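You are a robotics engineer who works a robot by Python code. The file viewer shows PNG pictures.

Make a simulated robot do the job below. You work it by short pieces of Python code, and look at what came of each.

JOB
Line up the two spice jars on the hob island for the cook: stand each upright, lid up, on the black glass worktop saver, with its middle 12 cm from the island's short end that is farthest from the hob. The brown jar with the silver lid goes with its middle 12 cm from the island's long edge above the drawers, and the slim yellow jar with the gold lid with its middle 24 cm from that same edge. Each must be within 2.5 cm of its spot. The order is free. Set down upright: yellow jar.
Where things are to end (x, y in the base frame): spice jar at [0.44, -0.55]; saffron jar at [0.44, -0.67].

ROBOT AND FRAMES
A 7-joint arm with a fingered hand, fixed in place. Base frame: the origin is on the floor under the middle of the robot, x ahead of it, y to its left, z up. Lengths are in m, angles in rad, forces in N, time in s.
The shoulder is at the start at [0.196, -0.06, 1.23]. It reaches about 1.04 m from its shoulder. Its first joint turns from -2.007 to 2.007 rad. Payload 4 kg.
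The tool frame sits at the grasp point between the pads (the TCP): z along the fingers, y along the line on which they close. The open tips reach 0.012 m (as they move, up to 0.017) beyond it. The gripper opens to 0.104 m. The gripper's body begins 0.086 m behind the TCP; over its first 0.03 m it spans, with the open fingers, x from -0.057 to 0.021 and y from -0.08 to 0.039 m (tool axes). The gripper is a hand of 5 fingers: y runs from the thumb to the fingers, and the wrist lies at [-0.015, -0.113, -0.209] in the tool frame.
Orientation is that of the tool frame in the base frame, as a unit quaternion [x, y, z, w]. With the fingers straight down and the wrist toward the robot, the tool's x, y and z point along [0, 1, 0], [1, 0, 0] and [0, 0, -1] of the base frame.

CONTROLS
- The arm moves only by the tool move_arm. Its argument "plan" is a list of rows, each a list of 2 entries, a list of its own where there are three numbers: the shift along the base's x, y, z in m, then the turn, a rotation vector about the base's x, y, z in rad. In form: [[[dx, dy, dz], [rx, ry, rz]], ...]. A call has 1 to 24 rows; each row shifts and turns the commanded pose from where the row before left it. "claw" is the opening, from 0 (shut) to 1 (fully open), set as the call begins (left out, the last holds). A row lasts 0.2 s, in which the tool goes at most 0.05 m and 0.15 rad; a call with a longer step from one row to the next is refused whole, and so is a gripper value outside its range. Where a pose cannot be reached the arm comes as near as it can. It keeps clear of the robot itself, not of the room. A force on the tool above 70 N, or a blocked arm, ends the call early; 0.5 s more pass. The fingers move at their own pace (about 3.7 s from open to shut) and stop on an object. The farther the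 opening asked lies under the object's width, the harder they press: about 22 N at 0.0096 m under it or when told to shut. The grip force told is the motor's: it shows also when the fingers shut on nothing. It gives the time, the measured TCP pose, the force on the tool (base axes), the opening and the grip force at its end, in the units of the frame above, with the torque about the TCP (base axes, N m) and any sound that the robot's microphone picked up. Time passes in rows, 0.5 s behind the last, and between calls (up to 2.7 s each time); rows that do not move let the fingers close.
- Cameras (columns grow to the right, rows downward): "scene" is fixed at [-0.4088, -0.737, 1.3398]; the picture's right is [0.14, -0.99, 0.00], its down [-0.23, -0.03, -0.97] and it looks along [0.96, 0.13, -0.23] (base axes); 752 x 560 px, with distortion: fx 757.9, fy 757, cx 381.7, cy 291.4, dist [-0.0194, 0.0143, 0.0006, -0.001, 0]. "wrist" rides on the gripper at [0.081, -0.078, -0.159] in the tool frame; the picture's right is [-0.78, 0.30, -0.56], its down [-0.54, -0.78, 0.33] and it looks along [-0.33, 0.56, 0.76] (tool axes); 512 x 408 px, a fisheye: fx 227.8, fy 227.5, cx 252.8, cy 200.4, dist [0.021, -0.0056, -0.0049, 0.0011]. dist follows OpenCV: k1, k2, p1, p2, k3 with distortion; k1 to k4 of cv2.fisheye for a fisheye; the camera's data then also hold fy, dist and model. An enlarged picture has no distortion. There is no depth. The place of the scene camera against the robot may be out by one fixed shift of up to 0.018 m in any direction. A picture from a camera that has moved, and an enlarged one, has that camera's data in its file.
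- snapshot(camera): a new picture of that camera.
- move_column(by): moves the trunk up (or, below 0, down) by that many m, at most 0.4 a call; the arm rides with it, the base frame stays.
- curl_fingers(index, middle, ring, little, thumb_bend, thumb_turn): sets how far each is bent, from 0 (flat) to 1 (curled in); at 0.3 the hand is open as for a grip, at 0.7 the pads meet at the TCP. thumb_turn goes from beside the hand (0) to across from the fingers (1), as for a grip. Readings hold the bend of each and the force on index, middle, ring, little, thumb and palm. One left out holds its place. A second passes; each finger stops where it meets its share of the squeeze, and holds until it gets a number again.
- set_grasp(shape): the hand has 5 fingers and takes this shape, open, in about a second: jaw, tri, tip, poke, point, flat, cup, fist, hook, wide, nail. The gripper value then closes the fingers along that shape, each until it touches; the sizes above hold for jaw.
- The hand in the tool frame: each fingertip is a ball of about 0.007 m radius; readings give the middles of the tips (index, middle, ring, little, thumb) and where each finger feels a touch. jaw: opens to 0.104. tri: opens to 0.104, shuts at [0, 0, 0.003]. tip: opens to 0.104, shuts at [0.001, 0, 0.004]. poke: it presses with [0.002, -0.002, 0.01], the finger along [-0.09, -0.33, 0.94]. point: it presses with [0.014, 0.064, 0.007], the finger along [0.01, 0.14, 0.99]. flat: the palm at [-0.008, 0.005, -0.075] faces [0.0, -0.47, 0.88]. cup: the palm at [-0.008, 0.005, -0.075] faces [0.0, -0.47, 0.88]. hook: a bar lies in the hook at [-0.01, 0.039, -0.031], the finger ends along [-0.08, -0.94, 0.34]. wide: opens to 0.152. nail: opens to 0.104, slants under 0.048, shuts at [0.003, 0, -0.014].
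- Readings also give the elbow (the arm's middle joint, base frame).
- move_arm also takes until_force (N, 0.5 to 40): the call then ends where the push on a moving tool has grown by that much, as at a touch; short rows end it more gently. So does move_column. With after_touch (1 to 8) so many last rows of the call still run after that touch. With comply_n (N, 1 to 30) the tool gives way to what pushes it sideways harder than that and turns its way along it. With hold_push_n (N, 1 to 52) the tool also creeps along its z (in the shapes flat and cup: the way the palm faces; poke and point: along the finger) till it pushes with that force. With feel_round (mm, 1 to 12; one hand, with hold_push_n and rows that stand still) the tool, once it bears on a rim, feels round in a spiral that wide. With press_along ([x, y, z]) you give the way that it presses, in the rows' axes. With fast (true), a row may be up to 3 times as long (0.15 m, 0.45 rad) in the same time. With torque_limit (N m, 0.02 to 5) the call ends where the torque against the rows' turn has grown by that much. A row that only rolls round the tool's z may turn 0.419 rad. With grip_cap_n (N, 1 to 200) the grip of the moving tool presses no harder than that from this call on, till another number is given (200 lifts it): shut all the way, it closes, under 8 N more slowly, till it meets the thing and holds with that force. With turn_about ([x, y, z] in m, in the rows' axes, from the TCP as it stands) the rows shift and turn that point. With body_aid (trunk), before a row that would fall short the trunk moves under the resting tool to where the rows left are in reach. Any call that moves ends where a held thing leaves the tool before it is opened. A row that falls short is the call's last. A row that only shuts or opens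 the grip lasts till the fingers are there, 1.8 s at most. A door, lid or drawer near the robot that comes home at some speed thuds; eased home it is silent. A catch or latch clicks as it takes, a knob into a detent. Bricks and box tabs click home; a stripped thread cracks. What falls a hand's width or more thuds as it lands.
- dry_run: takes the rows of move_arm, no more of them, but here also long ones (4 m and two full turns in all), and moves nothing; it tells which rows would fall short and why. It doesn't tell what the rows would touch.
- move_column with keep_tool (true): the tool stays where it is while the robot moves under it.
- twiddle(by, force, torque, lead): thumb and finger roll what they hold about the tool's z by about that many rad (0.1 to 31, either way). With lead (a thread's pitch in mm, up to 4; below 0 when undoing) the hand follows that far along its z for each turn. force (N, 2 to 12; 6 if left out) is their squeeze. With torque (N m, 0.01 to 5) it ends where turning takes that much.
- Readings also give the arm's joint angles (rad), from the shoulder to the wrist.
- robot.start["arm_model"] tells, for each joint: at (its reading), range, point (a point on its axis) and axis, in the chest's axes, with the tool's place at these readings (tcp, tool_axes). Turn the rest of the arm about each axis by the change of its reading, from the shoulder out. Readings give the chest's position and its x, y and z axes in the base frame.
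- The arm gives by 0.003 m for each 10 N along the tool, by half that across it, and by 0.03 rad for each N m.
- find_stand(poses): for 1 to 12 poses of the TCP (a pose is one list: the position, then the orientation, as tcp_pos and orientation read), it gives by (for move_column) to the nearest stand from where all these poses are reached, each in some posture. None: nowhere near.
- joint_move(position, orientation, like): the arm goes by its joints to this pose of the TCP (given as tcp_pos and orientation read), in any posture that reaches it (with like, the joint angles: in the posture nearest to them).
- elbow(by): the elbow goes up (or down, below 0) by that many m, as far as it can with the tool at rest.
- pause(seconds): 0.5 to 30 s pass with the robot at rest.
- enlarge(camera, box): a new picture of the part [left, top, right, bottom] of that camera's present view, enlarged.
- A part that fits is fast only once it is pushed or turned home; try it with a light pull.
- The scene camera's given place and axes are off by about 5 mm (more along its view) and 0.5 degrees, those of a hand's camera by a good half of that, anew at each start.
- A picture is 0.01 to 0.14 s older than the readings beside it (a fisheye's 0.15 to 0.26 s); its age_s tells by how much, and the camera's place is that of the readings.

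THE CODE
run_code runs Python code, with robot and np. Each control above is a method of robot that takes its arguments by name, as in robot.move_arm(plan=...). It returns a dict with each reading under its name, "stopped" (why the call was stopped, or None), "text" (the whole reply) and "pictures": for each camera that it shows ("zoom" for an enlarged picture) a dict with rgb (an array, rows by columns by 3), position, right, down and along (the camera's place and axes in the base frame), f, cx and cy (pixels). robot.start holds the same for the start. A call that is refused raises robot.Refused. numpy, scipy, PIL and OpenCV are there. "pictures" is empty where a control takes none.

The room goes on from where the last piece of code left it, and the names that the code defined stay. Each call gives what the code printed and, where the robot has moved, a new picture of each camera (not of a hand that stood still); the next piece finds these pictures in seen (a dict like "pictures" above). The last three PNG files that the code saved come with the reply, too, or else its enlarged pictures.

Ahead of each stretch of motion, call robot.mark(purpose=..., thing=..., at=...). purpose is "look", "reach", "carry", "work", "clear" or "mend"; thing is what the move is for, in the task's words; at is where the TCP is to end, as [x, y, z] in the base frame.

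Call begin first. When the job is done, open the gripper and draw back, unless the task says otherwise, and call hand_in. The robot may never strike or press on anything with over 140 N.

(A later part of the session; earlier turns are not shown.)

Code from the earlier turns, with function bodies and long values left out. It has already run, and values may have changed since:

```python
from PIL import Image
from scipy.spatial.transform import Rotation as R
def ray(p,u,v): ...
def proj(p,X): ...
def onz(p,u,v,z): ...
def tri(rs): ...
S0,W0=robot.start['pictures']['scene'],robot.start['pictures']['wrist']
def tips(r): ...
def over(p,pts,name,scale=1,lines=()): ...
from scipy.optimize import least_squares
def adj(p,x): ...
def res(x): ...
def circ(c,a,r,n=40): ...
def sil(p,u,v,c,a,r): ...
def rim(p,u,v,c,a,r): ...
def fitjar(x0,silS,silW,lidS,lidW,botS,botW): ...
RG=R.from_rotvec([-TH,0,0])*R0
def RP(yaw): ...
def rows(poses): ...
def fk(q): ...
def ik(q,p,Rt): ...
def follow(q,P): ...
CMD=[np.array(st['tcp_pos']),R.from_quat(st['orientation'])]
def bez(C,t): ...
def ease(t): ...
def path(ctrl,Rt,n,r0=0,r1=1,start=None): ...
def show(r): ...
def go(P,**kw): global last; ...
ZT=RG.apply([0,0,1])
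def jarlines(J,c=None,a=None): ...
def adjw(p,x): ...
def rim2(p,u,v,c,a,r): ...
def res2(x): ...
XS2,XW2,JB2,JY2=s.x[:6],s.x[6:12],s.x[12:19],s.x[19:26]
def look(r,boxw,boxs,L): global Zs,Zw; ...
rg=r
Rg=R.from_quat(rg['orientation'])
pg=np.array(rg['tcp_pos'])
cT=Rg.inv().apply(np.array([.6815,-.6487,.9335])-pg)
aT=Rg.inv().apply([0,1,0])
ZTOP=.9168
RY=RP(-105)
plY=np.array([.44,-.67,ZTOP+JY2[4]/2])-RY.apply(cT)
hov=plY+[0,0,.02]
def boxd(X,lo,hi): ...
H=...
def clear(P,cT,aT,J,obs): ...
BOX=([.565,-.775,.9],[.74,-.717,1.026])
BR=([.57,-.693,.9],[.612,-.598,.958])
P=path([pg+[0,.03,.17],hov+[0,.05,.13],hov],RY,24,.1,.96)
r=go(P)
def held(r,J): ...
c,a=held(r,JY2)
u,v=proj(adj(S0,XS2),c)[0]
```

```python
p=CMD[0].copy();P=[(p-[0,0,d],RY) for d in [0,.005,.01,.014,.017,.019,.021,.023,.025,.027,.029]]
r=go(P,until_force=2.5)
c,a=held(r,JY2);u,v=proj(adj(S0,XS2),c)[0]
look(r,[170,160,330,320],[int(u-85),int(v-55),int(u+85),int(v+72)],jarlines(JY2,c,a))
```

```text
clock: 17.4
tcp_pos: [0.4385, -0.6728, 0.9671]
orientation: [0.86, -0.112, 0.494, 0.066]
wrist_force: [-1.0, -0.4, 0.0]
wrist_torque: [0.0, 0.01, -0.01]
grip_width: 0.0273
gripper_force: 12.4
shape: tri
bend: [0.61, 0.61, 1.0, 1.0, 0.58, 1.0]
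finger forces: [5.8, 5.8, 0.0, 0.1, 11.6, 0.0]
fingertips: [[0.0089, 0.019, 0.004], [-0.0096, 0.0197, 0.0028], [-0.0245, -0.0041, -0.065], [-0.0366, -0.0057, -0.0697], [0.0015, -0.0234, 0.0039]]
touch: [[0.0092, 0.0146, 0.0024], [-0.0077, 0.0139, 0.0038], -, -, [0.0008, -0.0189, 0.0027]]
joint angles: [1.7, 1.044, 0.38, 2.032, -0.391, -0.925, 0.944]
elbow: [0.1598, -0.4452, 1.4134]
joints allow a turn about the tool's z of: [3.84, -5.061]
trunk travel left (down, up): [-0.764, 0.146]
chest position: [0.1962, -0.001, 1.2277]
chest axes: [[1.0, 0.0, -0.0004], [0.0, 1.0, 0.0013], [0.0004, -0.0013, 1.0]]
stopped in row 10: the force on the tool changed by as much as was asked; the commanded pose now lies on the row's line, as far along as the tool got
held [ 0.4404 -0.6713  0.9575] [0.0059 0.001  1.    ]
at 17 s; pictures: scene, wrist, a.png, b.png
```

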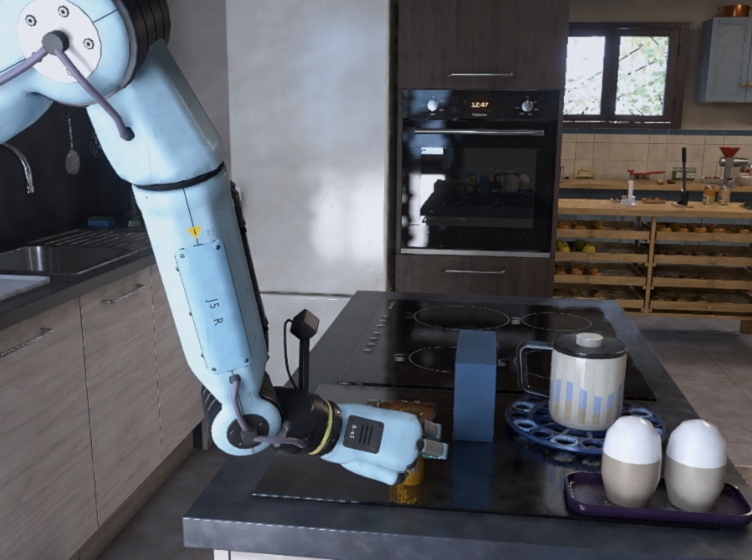

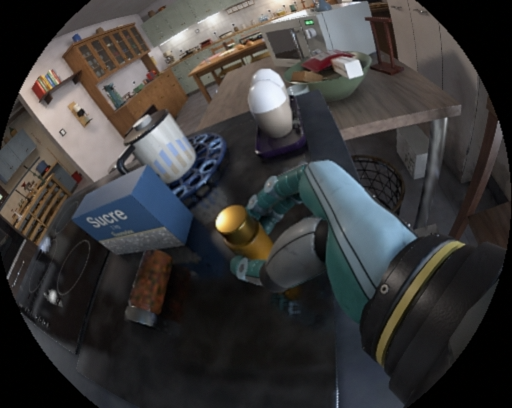

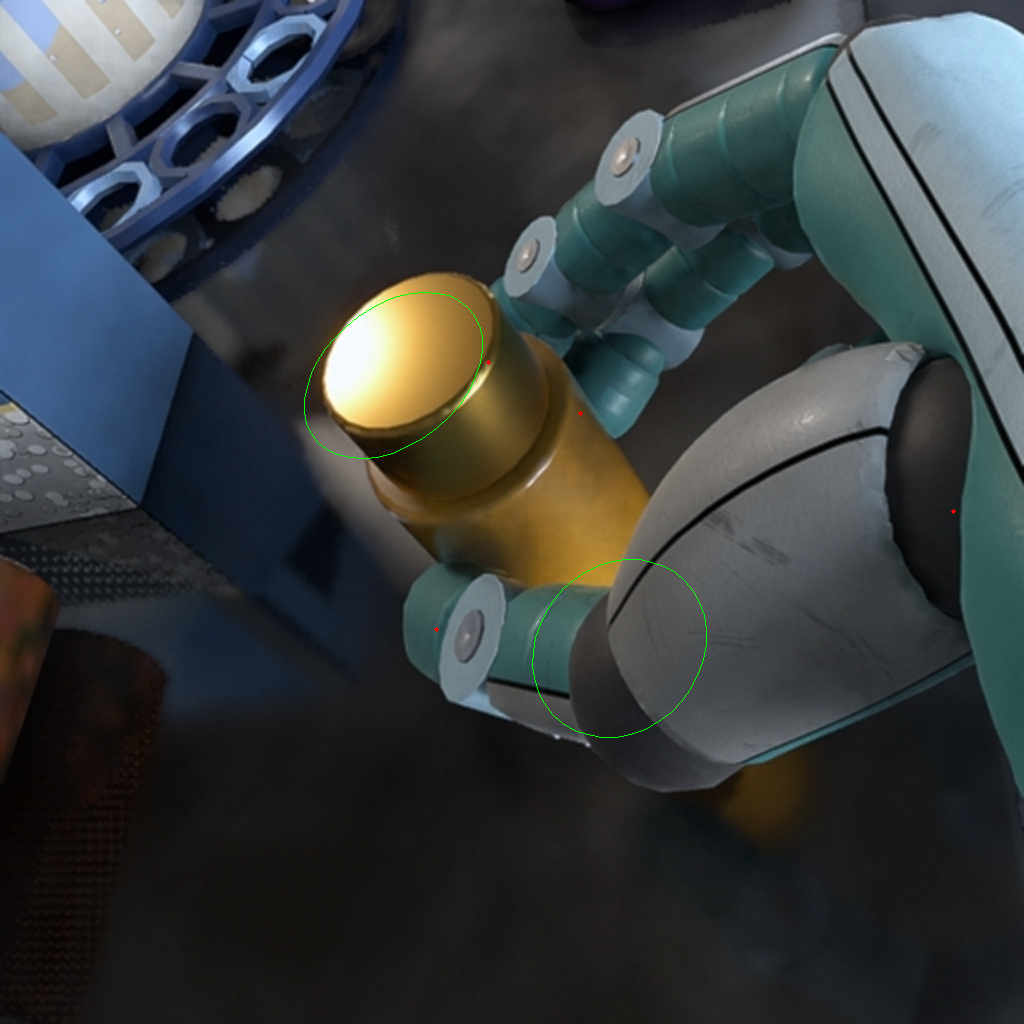

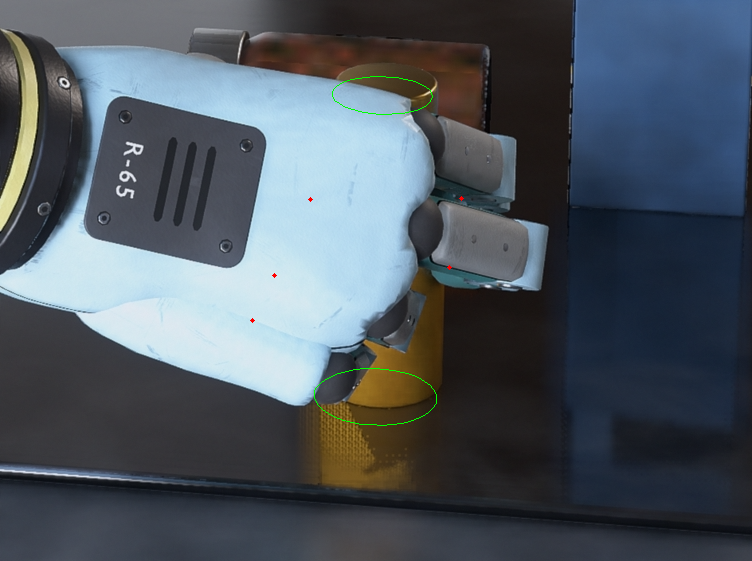

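```python
p=CMD[0].copy();ZY=RY.apply([0,0,1])
robot.mark(purpose='clear',thing='yellow jar',at=(p-.04*ZY+[0,0,.06]).tolist())
r=go([tuple(CMD),tuple(CMD)],claw=.72)
look(r,[170,160,330,320],[int(u-85),int(v-55),int(u+85),int(v+72)],jarlines(JY2,c,a))
gB=np.array([.5915,-.6415,.9365])-.004*ZT;preB=gB-.06*ZT
PB=path([p-.06*ZY+[0,0,.15],preB-.14*ZT+[0,0,.02],preB],RG,28,.17,.98)
HT=np.array([[x,y,z] for x,y in((0,-.043),(.009,.043),(-.009,.043)) for z in(.004,-.02,-.04,-.06)]+[[-.025,0,-.05],[-.04,0,-.05],[-.03,.025,-.03],[-.05,.025,-.04],[0,0,-.075]])
def cyld(X,xy,rad,top):return np.hypot(np.maximum(0,np.linalg.norm(X[:,:2]-xy,axis=1)-rad),np.maximum(0,X[:,2]-top))
for q,Rt in PB:
    X=q+Rt.apply(HT);print(q.round(3),round(cyld(X,[.44,-.671],.017,1.005).min()-.01,3),round(boxd(q+Rt.apply(H),*BOX).min(),3))
print(max(np.linalg.norm(x[1]) for x in rows(PB)))
```

```text
clock: 19.2
tcp_pos: [0.4384, -0.6721, 0.9666]
orientation: [0.86, -0.112, 0.494, 0.066]
wrist_force: [0.4, -0.2, 0.0]
mean force: [-0.03, -0.04, 0.49]
wrist_torque: [0.01, -0.01, 0.01]
grip_width: 0.0763
gripper_force: 0.0
shape: tri
bend: [0.41, 0.41, 0.95, 0.97, 0.4, 0.99]
finger forces: [0.1, 0.1, 0.0, 0.0, 0.0, 0.0]
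fingertips: [[0.0089, 0.0439, 0.0039], [-0.0091, 0.045, 0.0034], [-0.0252, -0.0066, -0.0547], [-0.036, -0.0078, -0.0617], [-0.0002, -0.0467, 0.0025]]
joint angles: [1.7, 1.044, 0.38, 2.033, -0.391, -0.927, 0.944]
elbow: [0.1598, -0.4452, 1.4134]
joints allow a turn about the tool's z of: [3.84, -5.061]
trunk travel left (down, up): [-0.764, 0.146]
chest position: [0.1962, -0.001, 1.2277]
chest axes: [[1.0, 0.0, -0.0004], [0.0, 1.0, 0.0013], [0.0004, -0.0013, 1.0]]
[ 0.438 -0.673  0.967] 0.014 0.118
[ 0.436 -0.672  0.975] 0.014 0.12
[ 0.434 -0.671  0.985] 0.015 0.122
[ 0.432 -0.669  0.997] 0.016 0.124
[ 0.431 -0.667  1.009] 0.016 0.126
[ 0.431 -0.664  1.023] 0.015 0.126
[ 0.432 -0.66   1.036] 0.02 0.126
[ 0.434 -0.656  1.049] 0.03 0.125
[ 0.438 -0.65   1.061] 0.042 0.124
[ 0.444 -0.644  1.072] 0.055 0.124
[ 0.452 -0.638  1.081] 0.066 0.123
[ 0.461 -0.631  1.089] 0.077 0.123
[ 0.472 -0.624  1.095] 0.086 0.121
[ 0.484 -0.617  1.099] 0.096 0.117
[ 0.496 -0.61   1.1  ] 0.105 0.113
[ 0.509 -0.604  1.099] 0.112 0.11
[ 0.522 -0.598  1.097] 0.115 0.108
[ 0.534 -0.594  1.092] 0.117 0.106
[ 0.545 -0.591  1.085] 0.118 0.106
[ 0.556 -0.589  1.077] 0.117 0.105
[ 0.565 -0.588  1.068] 0.116 0.103
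[ 0.573 -0.588  1.058] 0.114 0.101
[ 0.579 -0.59   1.047] 0.111 0.096
[ 0.584 -0.592  1.036] 0.109 0.09
[ 0.587 -0.595  1.026] 0.106 0.084
[ 0.59  -0.599  1.015] 0.103 0.079
[ 0.591 -0.603  1.006] 0.101 0.075
[ 0.591 -0.606  0.998] 0.098 0.072
[ 0.592 -0.609  0.992] 0.097 0.068
0.13110087763241102
at 19 s; pictures: scene, wrist, a.png, b.png
```

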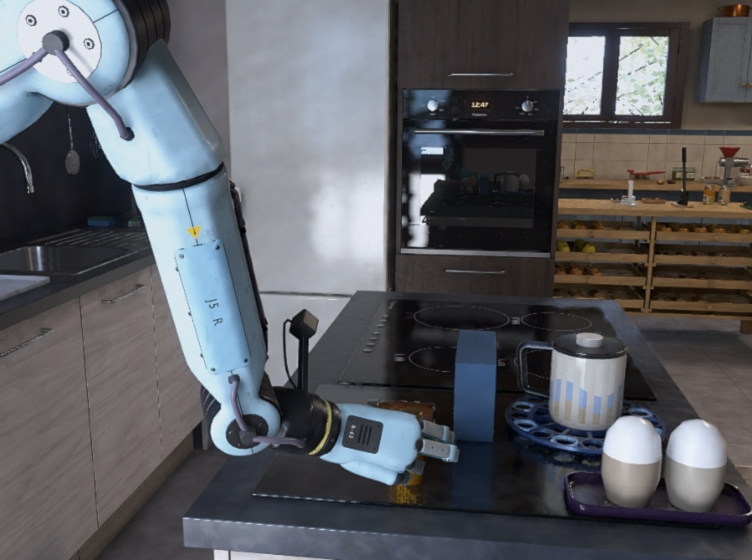

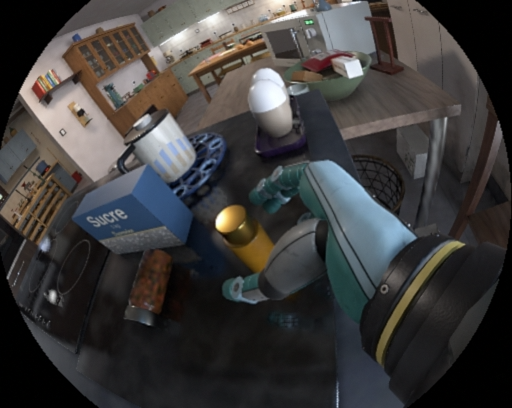

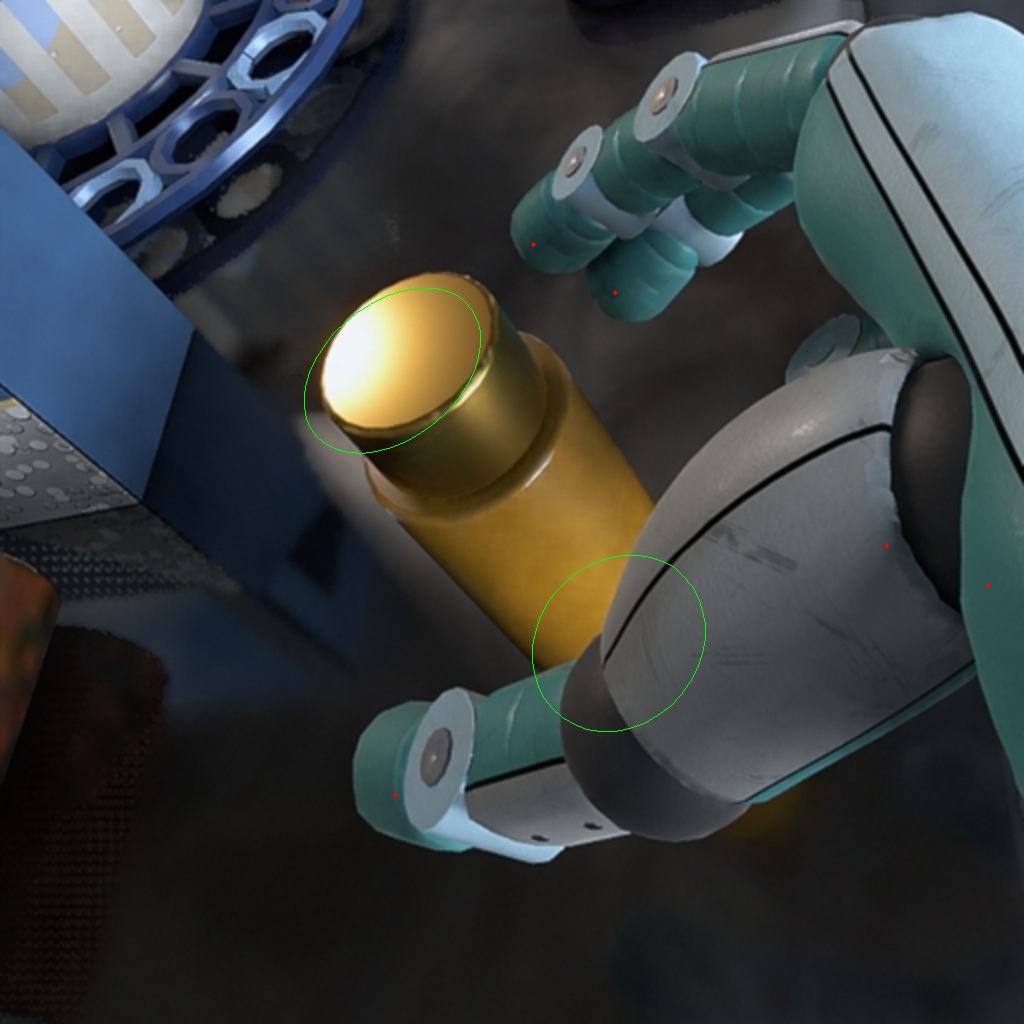

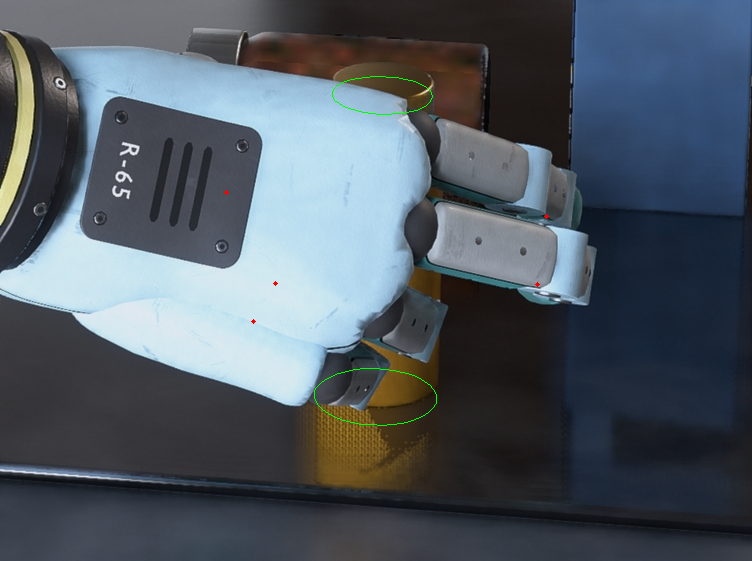

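```python
q=p-.04*ZY+[0,0,.06]
r=go(path([p-.03*ZY+[0,0,.015],q],RY,5))
robot.mark(purpose='reach',thing='brown jar',at=gB.tolist())
PB=path([q+[.02,.03,.05],preB-.11*ZT,preB],RG,22,0,.95)
print(min(cyld(a_+b_.apply(HT),[.44,-.671],.017,1.005).min()-.01 for a_,b_ in PB),min(cyld(a_+b_.apply(H),[.44,-.671],.017,1.005).min() for a_,b_ in PB),max(np.linalg.norm(x[1]) for x in rows(PB)))
r=go(PB)
look(r,[150,180,310,340],[320,330,546,499],jarlines(JB2)+jarlines(JY2,[.44,-.67,.96],[0,0,1]))
```

```text
clock: 20.7
tcp_pos: [0.4038, -0.6633, 1.0472]
orientation: [0.857, -0.114, 0.498, 0.065]
wrist_force: [0.1, 0.6, -0.7]
wrist_torque: [-0.02, 0.01, 0.01]
grip_width: 0.0768
gripper_force: 0.1
shape: tri
bend: [0.41, 0.41, 0.95, 0.96, 0.4, 0.99]
finger forces: [0.1, 0.1, 0.1, 0.1, 0.0, 0.1]
fingertips: [[0.0089, 0.0439, 0.0039], [-0.0091, 0.045, 0.0034], [-0.0252, -0.0066, -0.0547], [-0.036, -0.0078, -0.0617], [-0.0002, -0.0467, 0.0025]]
joint angles: [1.688, 0.817, 0.286, 2.142, -0.48, -0.885, 1.141]
elbow: [0.1705, -0.3972, 1.4902]
joints allow a turn about the tool's z of: [3.84, -5.411]
trunk travel left (down, up): [-0.764, 0.146]
chest position: [0.1962, -0.0009, 1.2277]
chest axes: [[1.0, 0.0, -0.0004], [0.0, 1.0, 0.0012], [0.0004, -0.0012, 1.0]]
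0.042309202332432065 0.04023961233796104 0.14266174580911697
clock: 25.5
tcp_pos: [0.5902, -0.6087, 0.993]
orientation: [0.682, 0.684, -0.182, 0.181]
wrist_force: [-1.3, 0.6, -0.4]
wrist_torque: [-0.02, -0.02, -0.02]
grip_width: 0.0768
gripper_force: 0.1
shape: tri
bend: [0.41, 0.41, 0.95, 0.96, 0.4, 0.99]
finger forces: [0.0, 0.1, 0.0, 0.1, 0.0, 0.0]
fingertips: [[0.0089, 0.0439, 0.0039], [-0.0091, 0.045, 0.0034], [-0.0252, -0.0066, -0.0547], [-0.036, -0.0078, -0.0617], [-0.0002, -0.0467, 0.0025]]
joint angles: [0.953, 0.792, -0.089, 1.88, -0.897, -0.457, -0.183]
elbow: [0.3849, -0.3319, 1.4996]
joints allow a turn about the tool's z of: [6.283, -0.175]
trunk travel left (down, up): [-0.764, 0.146]
chest position: [0.1965, -0.0008, 1.2277]
chest axes: [[1.0, 0.0, -0.0007], [0.0, 1.0, 0.0012], [0.0007, -0.0012, 1.0]]
at 26 s; pictures: scene, wrist, a.png, b.png
```

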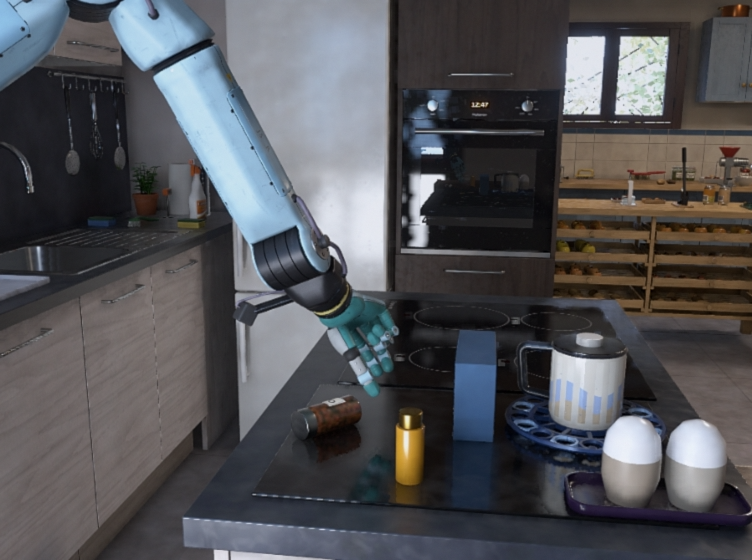

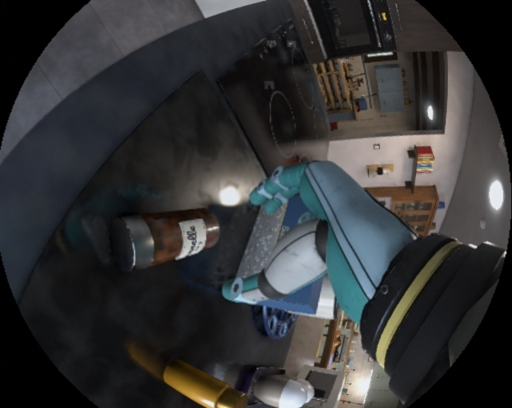

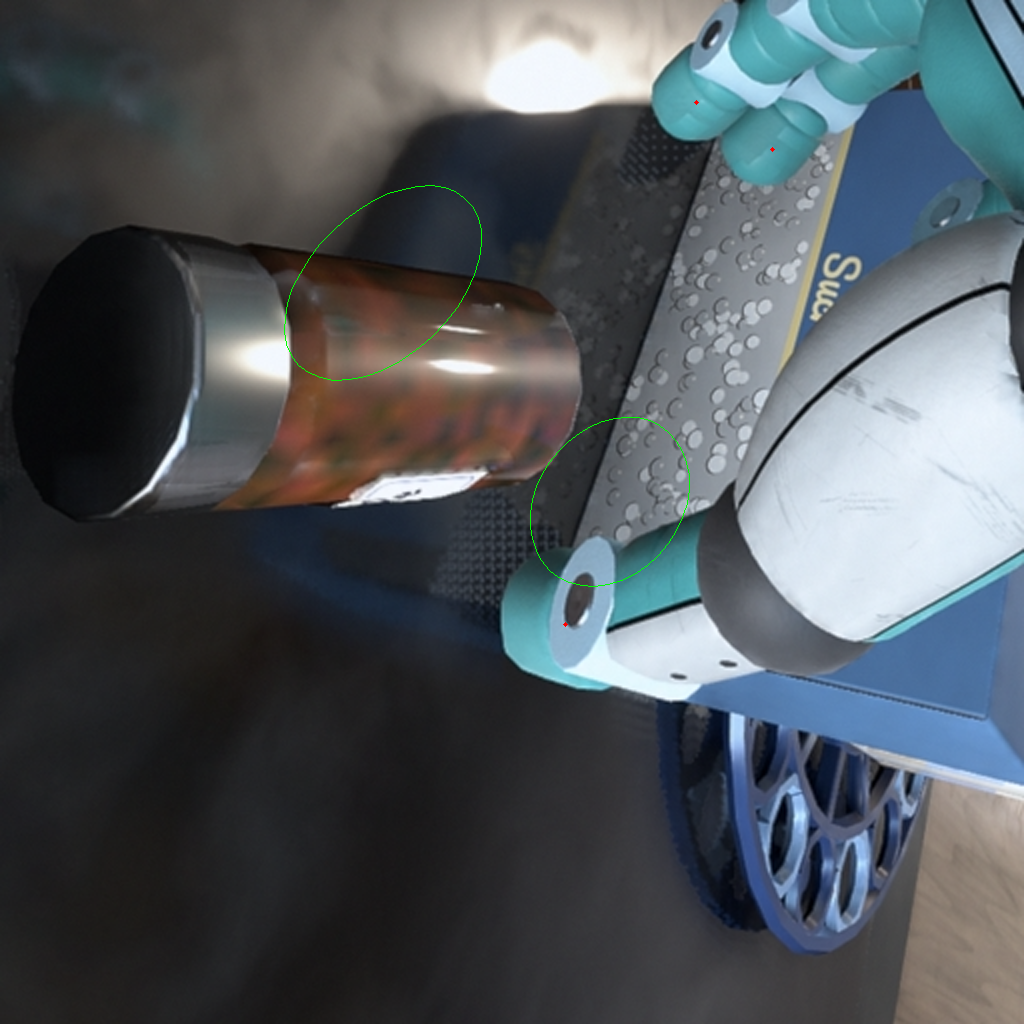

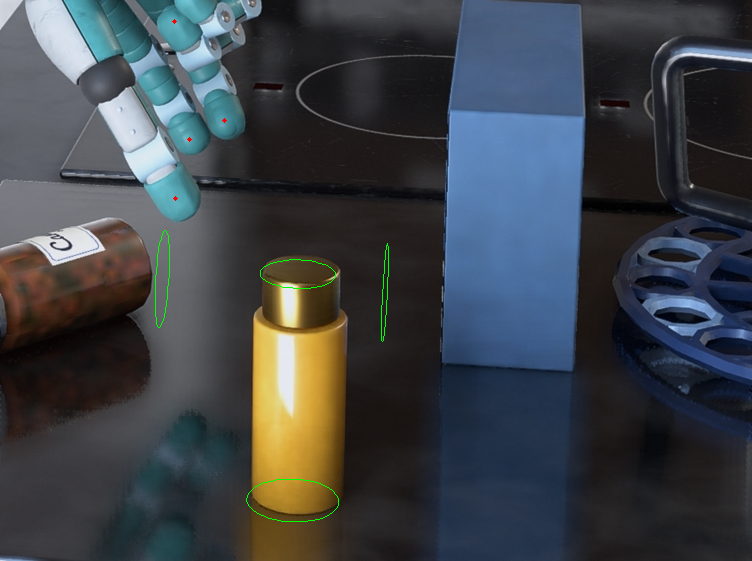

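```python
r2=r
a_=robot.enlarge(camera='wrist',box=[100,175,240,315]);Zc=a_['pictures']['zoom'];print(a_['text'])
b_=robot.enlarge(camera='scene',box=[265,370,390,463]);Zd=b_['pictures']['zoom']
s_=robot.snapshot(camera='wrist');print(s_['text'])
Image.fromarray(np.hstack([r['pictures']['wrist']['rgb'],seen['wrist']['rgb'],s_['pictures']['wrist']['rgb']])).save('c.png')
over(Zc,[],'a.png',2);over(Zd,[],'b.png',2)
```

```text
2.75 times; it has an f, cx and cy of its own
taken
Traceback (most recent call last):
  File "code20", line 5, in <module>
    Image.fromarray(np.hstack([r['pictures']['wrist']['rgb'],seen['wrist']['rgb'],s_['pictures']['wrist']['rgb']])).save('c.png')
                               ~~~~~~~~~~~~~^^^^^^^^^
KeyError: 'wrist'
at 26 s; pictures: 052_zoom.png, 053_zoom.png
```

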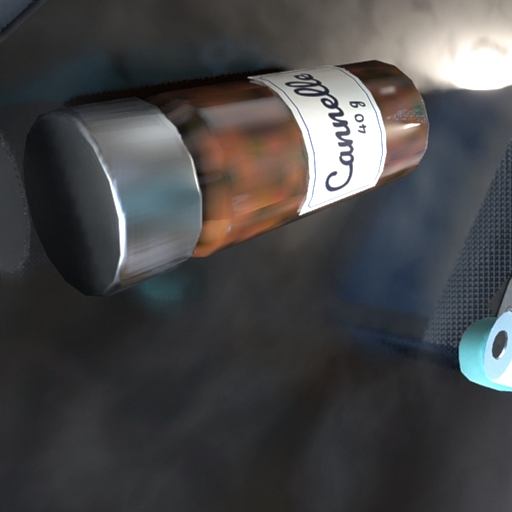

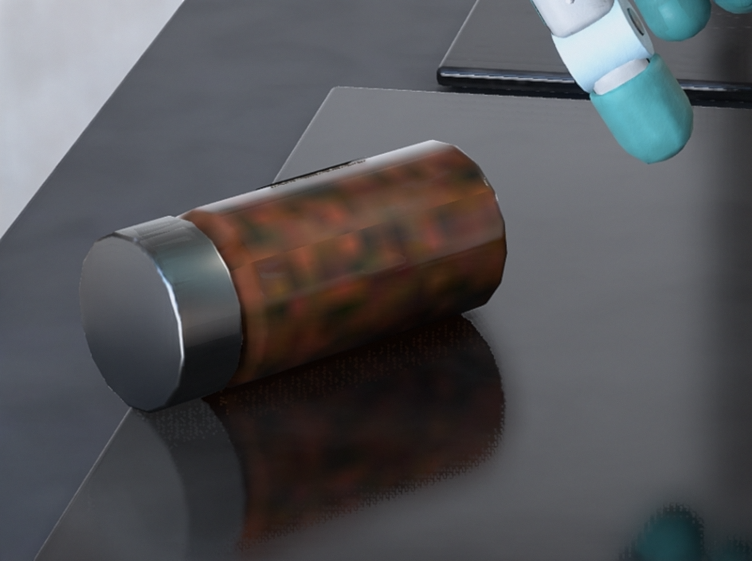

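```python
Zc2=robot.enlarge(camera='wrist',box=[100,175,240,315])['pictures']['zoom']
Zd2=robot.enlarge(camera='scene',box=[265,370,390,463])['pictures']['zoom']
print(np.abs(Zd2['rgb'].astype(float)-Zd['rgb']).mean(),np.abs(Zc2['rgb'].astype(float)-Zc['rgb']).mean())
over(Zc2,[],'a.png',2);over(Zd2,[],'b.png',2)
print(onz(adj(Zd,XS2),131,322,.9372),onz(adj(Zd,XS2),455,228,.9372))
```

```text
0.7981386139239707 7.104319254557292
[ 0.5388 -0.494   0.9372] [ 0.6073 -0.5553  0.9372]
at 26 s; pictures: a.png, b.png
```

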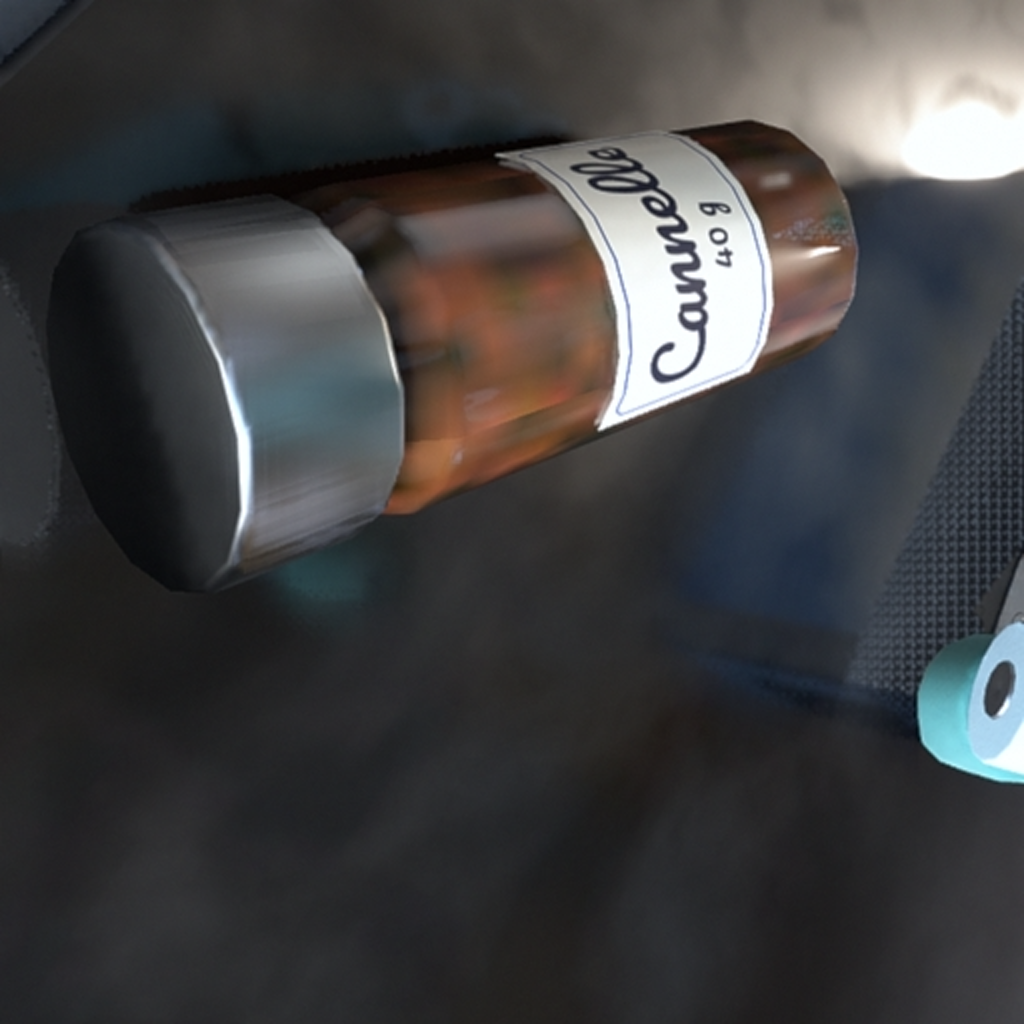

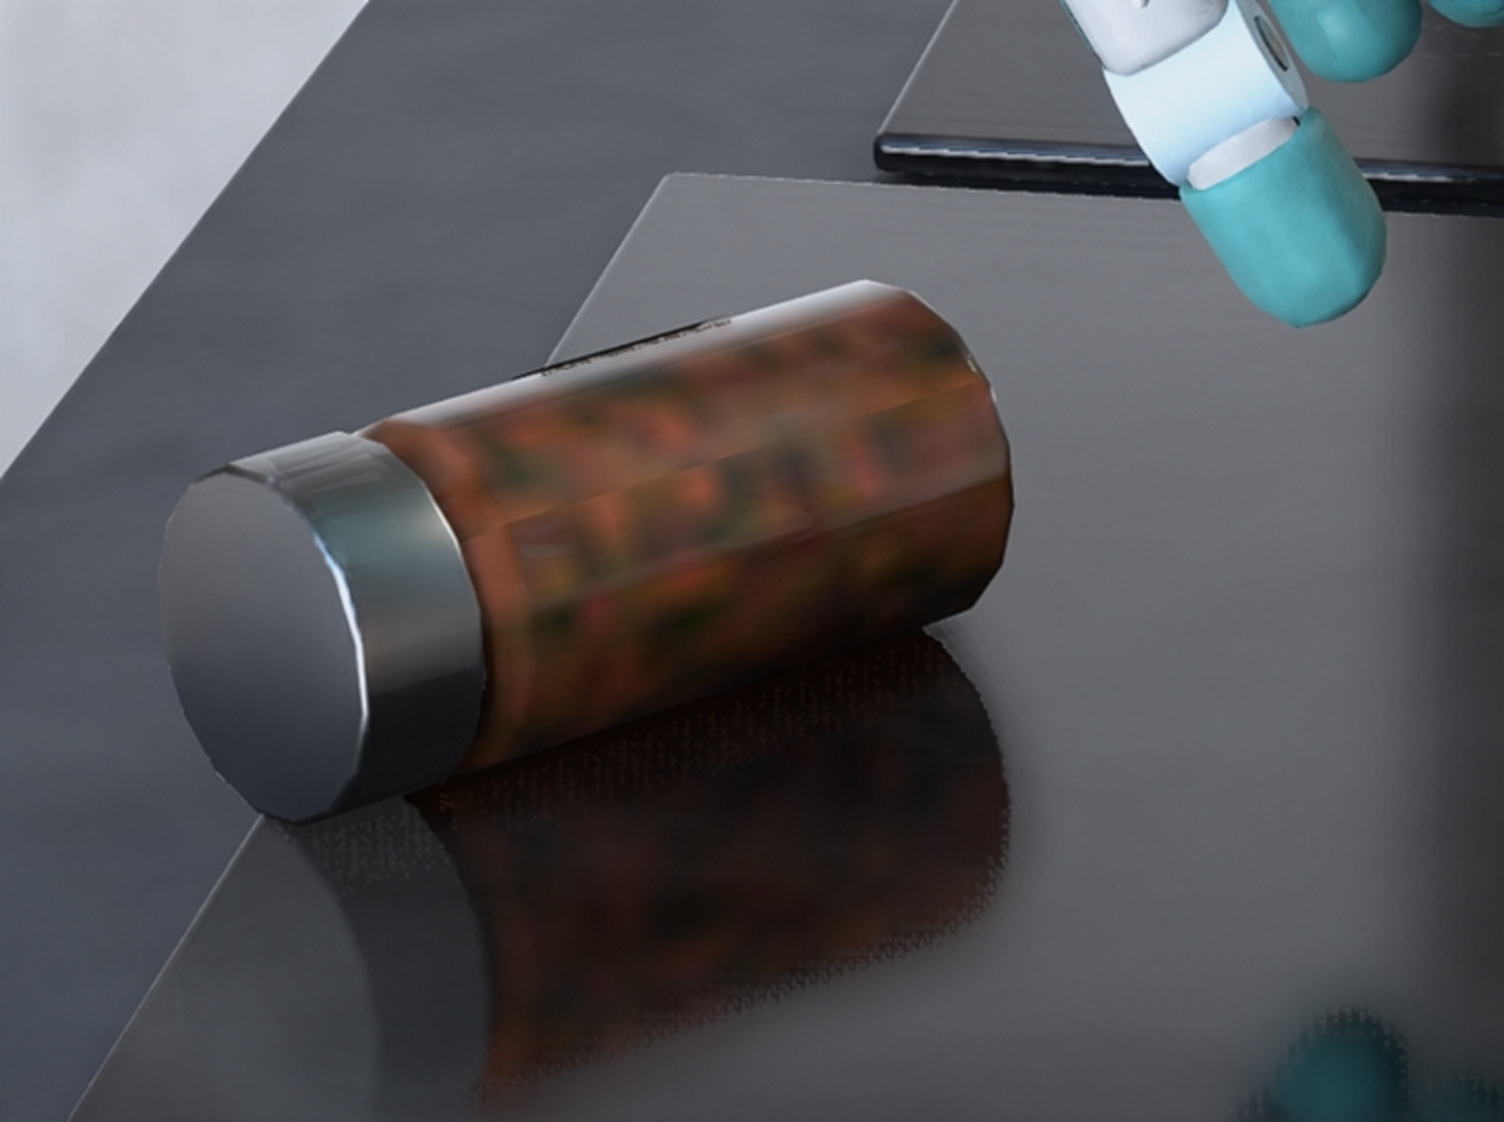

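```python
cs,cw=adj(Zd2,XS2),adjw(Zc2,XW2)
O2=[(cs,[(400,415),(850,283),(470,772),(940,620)],[(159,600),(205,473),(330,550),(362,700),(290,822),(215,770)],[(1014,495),(965,345),(1000,572)]),
    (cw,[(330,183),(720,124),(440,502),(800,357)],[(47,330),(90,228),(200,305),(247,470),(200,590),(100,520)],[(857,250),(825,165),(845,325)])]
def f3(x):
    c=x[:3];a=np.array([np.sin(x[3]),np.cos(x[3]),0]);L,rr,rl=JB2[4:];o=[]
    for (p,S_,L_,B_),w in zip(O2,(.002,.001)):
        o+=[sil(p,u/2,v/2,c,a,rr)/w for u,v in S_]+[rim2(p,u/2,v/2,c+a*L/2,a,rl-.0005)/w for u,v in L_]+[rim2(p,u/2,v/2,c-a*L/2,a,rr-.0005)/w for u,v in B_]
    return np.array(o)
s=least_squares(f3,[.573,-.525,.937,-.84],x_scale=[.01,.01,.01,.1]);print(s.x,s.fun.round(1))
JB3=np.r_[s.x,JB2[4:]];aB=np.array([np.sin(JB3[3]),np.cos(JB3[3]),0])
over(cw,[],'a.png',1,jarlines(JB3));over(cs,[],'b.png',1,jarlines(JB3))
RG2=R.from_rotvec([0,0,-JB3[3]])*RG;ZT2=RG2.apply([0,0,1])
gB=JB3[:3]+.002*aB-[0,0,.001]-.004*ZT2+RG2.apply([0,.0015,0]);preB=gB-.05*ZT2;print(gB,preB)
PB=path([CMD[0]+[0,.04,.025],gB-.10*ZT2,preB],RG2,11,0,.85)
RB=RP(-100)
print(robot.dry_run(plan=rows(PB+[(gB,RG2),(gB+[0,0,.06],RG2),(np.array([.44,-.55,1.0]),RB),(np.array([.44,-.55,.965]),RB)]))['text'])
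follow(np.array(r2['joint angles']),[tuple(CMD),(preB,RG2),(gB,RG2),(gB+[0,0,.06],RG2),(np.array([.44,-.55,.97]),RB)])
print(np.degrees((RB*RG2.inv()).as_rotvec()))
```

```text
[ 0.5619 -0.5418  0.9471 -0.8237] [-0.2  0.5 -0.1 -0.8  6.5  4.4  3.2  2.6  4.7  6.4  2.   0.9  1.4 -2.2 -1.2 -0.2 -1.5  4.3  2.1  6.   6.5  4.2  3.8  1.8  2.   0.9]
[ 0.5599 -0.538   0.9495] [ 0.5416 -0.521   0.9928]
every row is in reach
fingertips at the last pose, as now bent (base frame): [[0.439, -0.595, 0.97], [0.43, -0.594, 0.955], [0.381, -0.532, 0.97], [0.37, -0.529, 0.964], [0.449, -0.505, 0.963]]
[ 1.1   0.78 -0.1   1.92 -1.79 -0.89 -0.18] elbow [ 0.34 -0.35  1.5 ] w [ 0.4  -0.54  1.18]
[ 1.09  0.9  -0.08  1.83 -1.75 -0.87 -0.2 ] elbow [ 0.36 -0.38  1.46] w [ 0.42 -0.56  1.14]
[ 1.07  0.78 -0.11  1.85 -1.83 -0.91 -0.08] elbow [ 0.35 -0.35  1.5 ] w [ 0.42 -0.56  1.2 ]
[ 1.63  1.    0.3   2.33 -0.43 -1.18  0.92] elbow [ 0.18 -0.44  1.43] w [ 0.27 -0.41  1.06]
[ 101.4568  -50.3684 -108.6618]
at 26 s; pictures: scene, wrist, a.png, b.png
```

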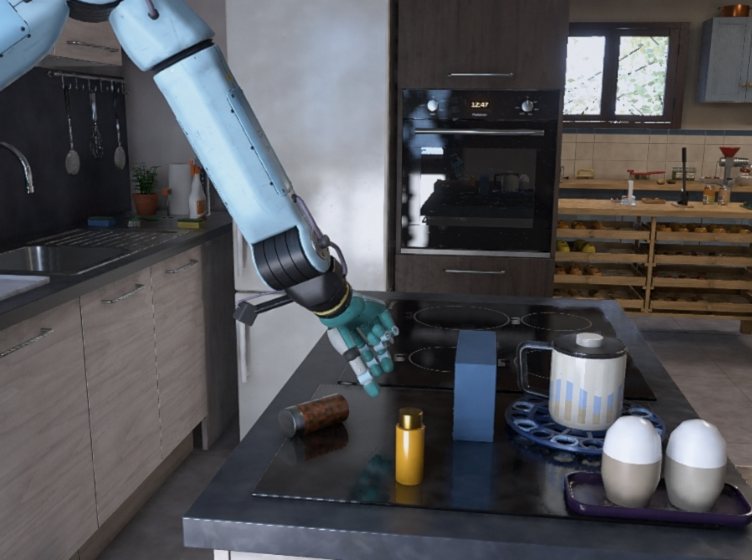

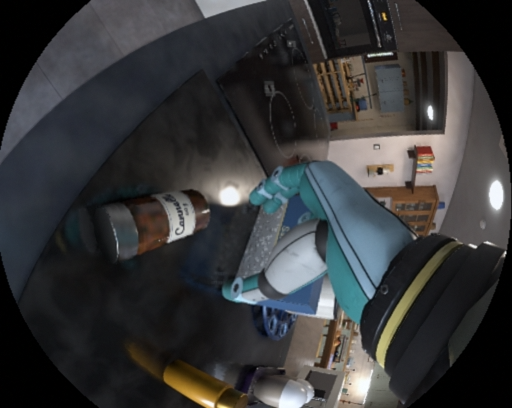

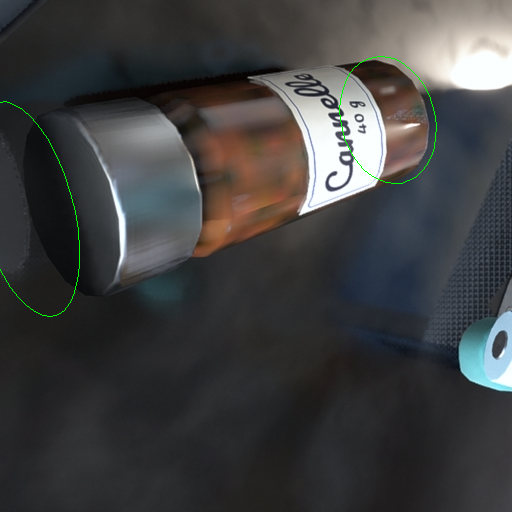

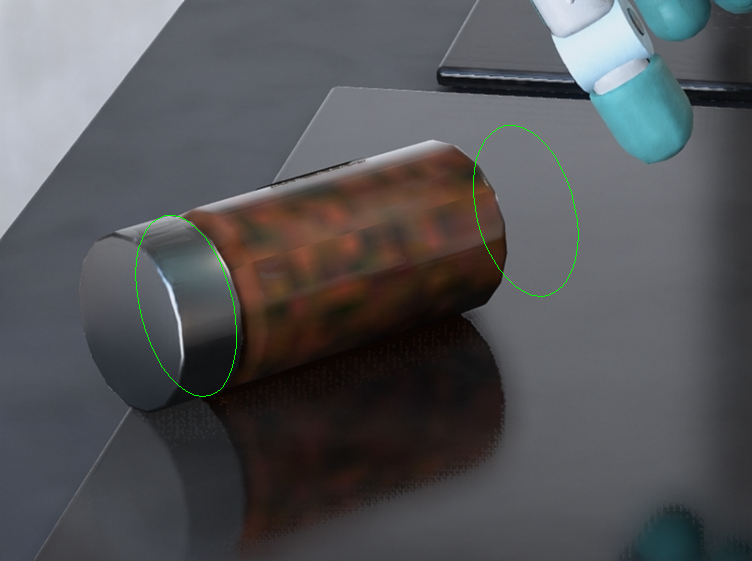

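```python
print(tri([ray(cs,131,322),ray(cw,73,204)]),onz(cw,73,204,.9372),onz(cw,386,120,.9372))
print({k:v for k,v in Zc2.items() if k!='rgb'})
for sl in (slice(0,13),slice(13,None),slice(None)):
    best=None
    for dx in(-.005,0,.005):
      for dy in(-.005,0,.005):
        s=least_squares(lambda x:f3(np.r_[x[:2],.9372,x[2]])[sl],[.573+dx,-.525+dy,-.84],x_scale=[.01,.01,.1],method='lm')
        if best is None or s.cost<best.cost:best=s
    print(best.x,best.fun.round(1))
```

```text
(array([ 0.5276, -0.5061,  0.9477]), [0.009760570261183306, 0.009760570261183555]) [ 0.5338 -0.5202  0.9372] [ 0.6028 -0.5823  0.9372]
{'position': array([ 0.5105, -0.4597,  1.0897]), 'right': array([ 0.3028, -0.3963,  0.8668]), 'down': array([-0.7745, -0.6324, -0.0186]), 'along': array([ 0.5554, -0.6656, -0.4984]), 'f': 625.7, 'cx': 547.1, 'cy': 91.5, 'age_s': 0.195}
[ 0.5742 -0.5242 -0.8765] [0.1 0.1 0.1 0.2 0.1 0.3 0.4 0.1 0.1 0.  0.1 0.3 0.1]
[ 0.5681 -0.5511 -0.8391] [ 0.2  0.3  0.1 -0.3  0.5  0.2  0.6  0.6  0.1  0.4  1.5  1.5  0.2]
[ 0.565  -0.5453 -0.8181] [ 4.4  5.1 -4.6 -5.4  8.6  8.   0.3  2.2  4.   6.7  1.5  2.4  0.8 -2.4 -1.1  2.6  0.9  5.7  1.   5.4  6.7  5.5  4.3  2.6  1.6  3.3]
at 26 s; pictures: none, as the robot has not moved
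```

```python
import glob
print(sorted(glob.glob('0*.png'))[-16:])
def fit1(obs,x0):
    def f(x):
        c=np.r_[x[:2],.9372];a=np.array([np.sin(x[2]),np.cos(x[2]),0]);L,rr,rl=JB2[4:];p,k,S_,L_,B_=obs
        return np.array([sil(p,u/k,v/k,c,a,rr) for u,v in S_]+[rim2(p,u/k,v/k,c+a*L/2,a,rl-.0005) for u,v in L_]+[rim2(p,u/k,v/k,c-a*L/2,a,rr-.0005) for u,v in B_])*1000
    b=min((least_squares(f,np.array(x0)+[dx,dy,0],x_scale=[.01,.01,.1],method='lm') for dx in(-.01,0,.01) for dy in(-.01,0,.01)),key=lambda s:s.cost)
    print(b.x,b.fun.round(1));return b.x
fit1((Zw,2,[(260,246),(520,285),(240,509),(520,483)],[(13,400),(130,226),(203,370),(150,495),(80,519)],[(581,380),(565,320),(560,445)]),[.56,-.58,-.6])
fit1((Zs,1,[(10,247),(100,218),(20,347),(125,313)],[],[(151,270),(140,232),(142,298)]),[.56,-.56,-.7])
print(Zw['age_s'],Zs['age_s'],Zd2['age_s'])
s_=robot.snapshot(camera='scene');print({k:v for k,v in s_.items() if k!='pictures'})
```

```text
[]
[ 0.5719 -0.6009 -0.4774] [-0.2 -0.4 -0.2 -0.4  0.7  0.3  1.1  1.   0.2  1.5  1.2  1.6]
[ 0.5695 -0.5482 -0.902 ] [-0.2  0.  -0.2  1.1  0.2  0.7  1. ]
0.199 0.031 0.048
{'stopped': None, 'text': 'taken', 'taken': ''}
at 26 s; pictures: none, as the robot has not moved
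```

```python
JB3=np.r_[.573,-.5245,.9372,-.865,JB2[4:]]
def graspB(J):
    a=np.array([np.sin(J[3]),np.cos(J[3]),0]);Rr=R.from_rotvec([0,0,-J[3]])*RG;z=Rr.apply([0,0,1])
    return J[:3]+.002*a-[0,0,.001]-.004*z+Rr.apply([0,.0015,0]),Rr,z
gB,RG2,ZT2=graspB(JB3);preB=gB-.055*ZT2;print(gB,preB)
PB=path([CMD[0]+[-.005,.04,.015],gB-.085*ZT2,preB],RG2,10,0,.92)
print(min((a_+b_.apply(HT))[:,2].min() for a_,b_ in PB),max(np.linalg.norm(x[1]) for x in rows(PB)))
robot.mark(purpose='reach',thing='brown jar',at=gB.tolist())
r=go(PB)
look(r,[160,170,320,330],[255,345,405,457],jarlines(JB3))
```

```text
[ 0.5709 -0.5208  0.9397] [ 0.55   -0.5029  0.9873]
0.9793313972081442 0.12417445754910839
clock: 28.5
tcp_pos: [0.5487, -0.5022, 0.9866]
orientation: [0.333, 0.907, -0.089, 0.242]
wrist_force: [-0.2, 0.4, 0.0]
wrist_torque: [0.0, 0.01, 0.0]
grip_width: 0.0768
gripper_force: 0.1
shape: tri
bend: [0.41, 0.41, 0.95, 0.96, 0.4, 0.99]
finger forces: [0.0, 0.1, 0.0, 0.1, 0.0, 0.0]
fingertips: [[0.0089, 0.0439, 0.0039], [-0.0091, 0.045, 0.0034], [-0.0252, -0.0066, -0.0547], [-0.036, -0.0078, -0.0617], [-0.0002, -0.0467, 0.0025]]
joint angles: [1.122, 0.775, -0.037, 1.951, -1.813, -0.853, -0.199]
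elbow: [0.3323, -0.3554, 1.5027]
joints allow a turn about the tool's z of: [6.283, -3.84]
trunk travel left (down, up): [-0.764, 0.146]
chest position: [0.1963, -0.0008, 1.2284]
chest axes: [[1.0, 0.0, -0.0007], [0.0, 1.0, 0.0011], [0.0007, -0.0011, 1.0]]
at 28 s; pictures: scene, wrist, a.png, b.png
```

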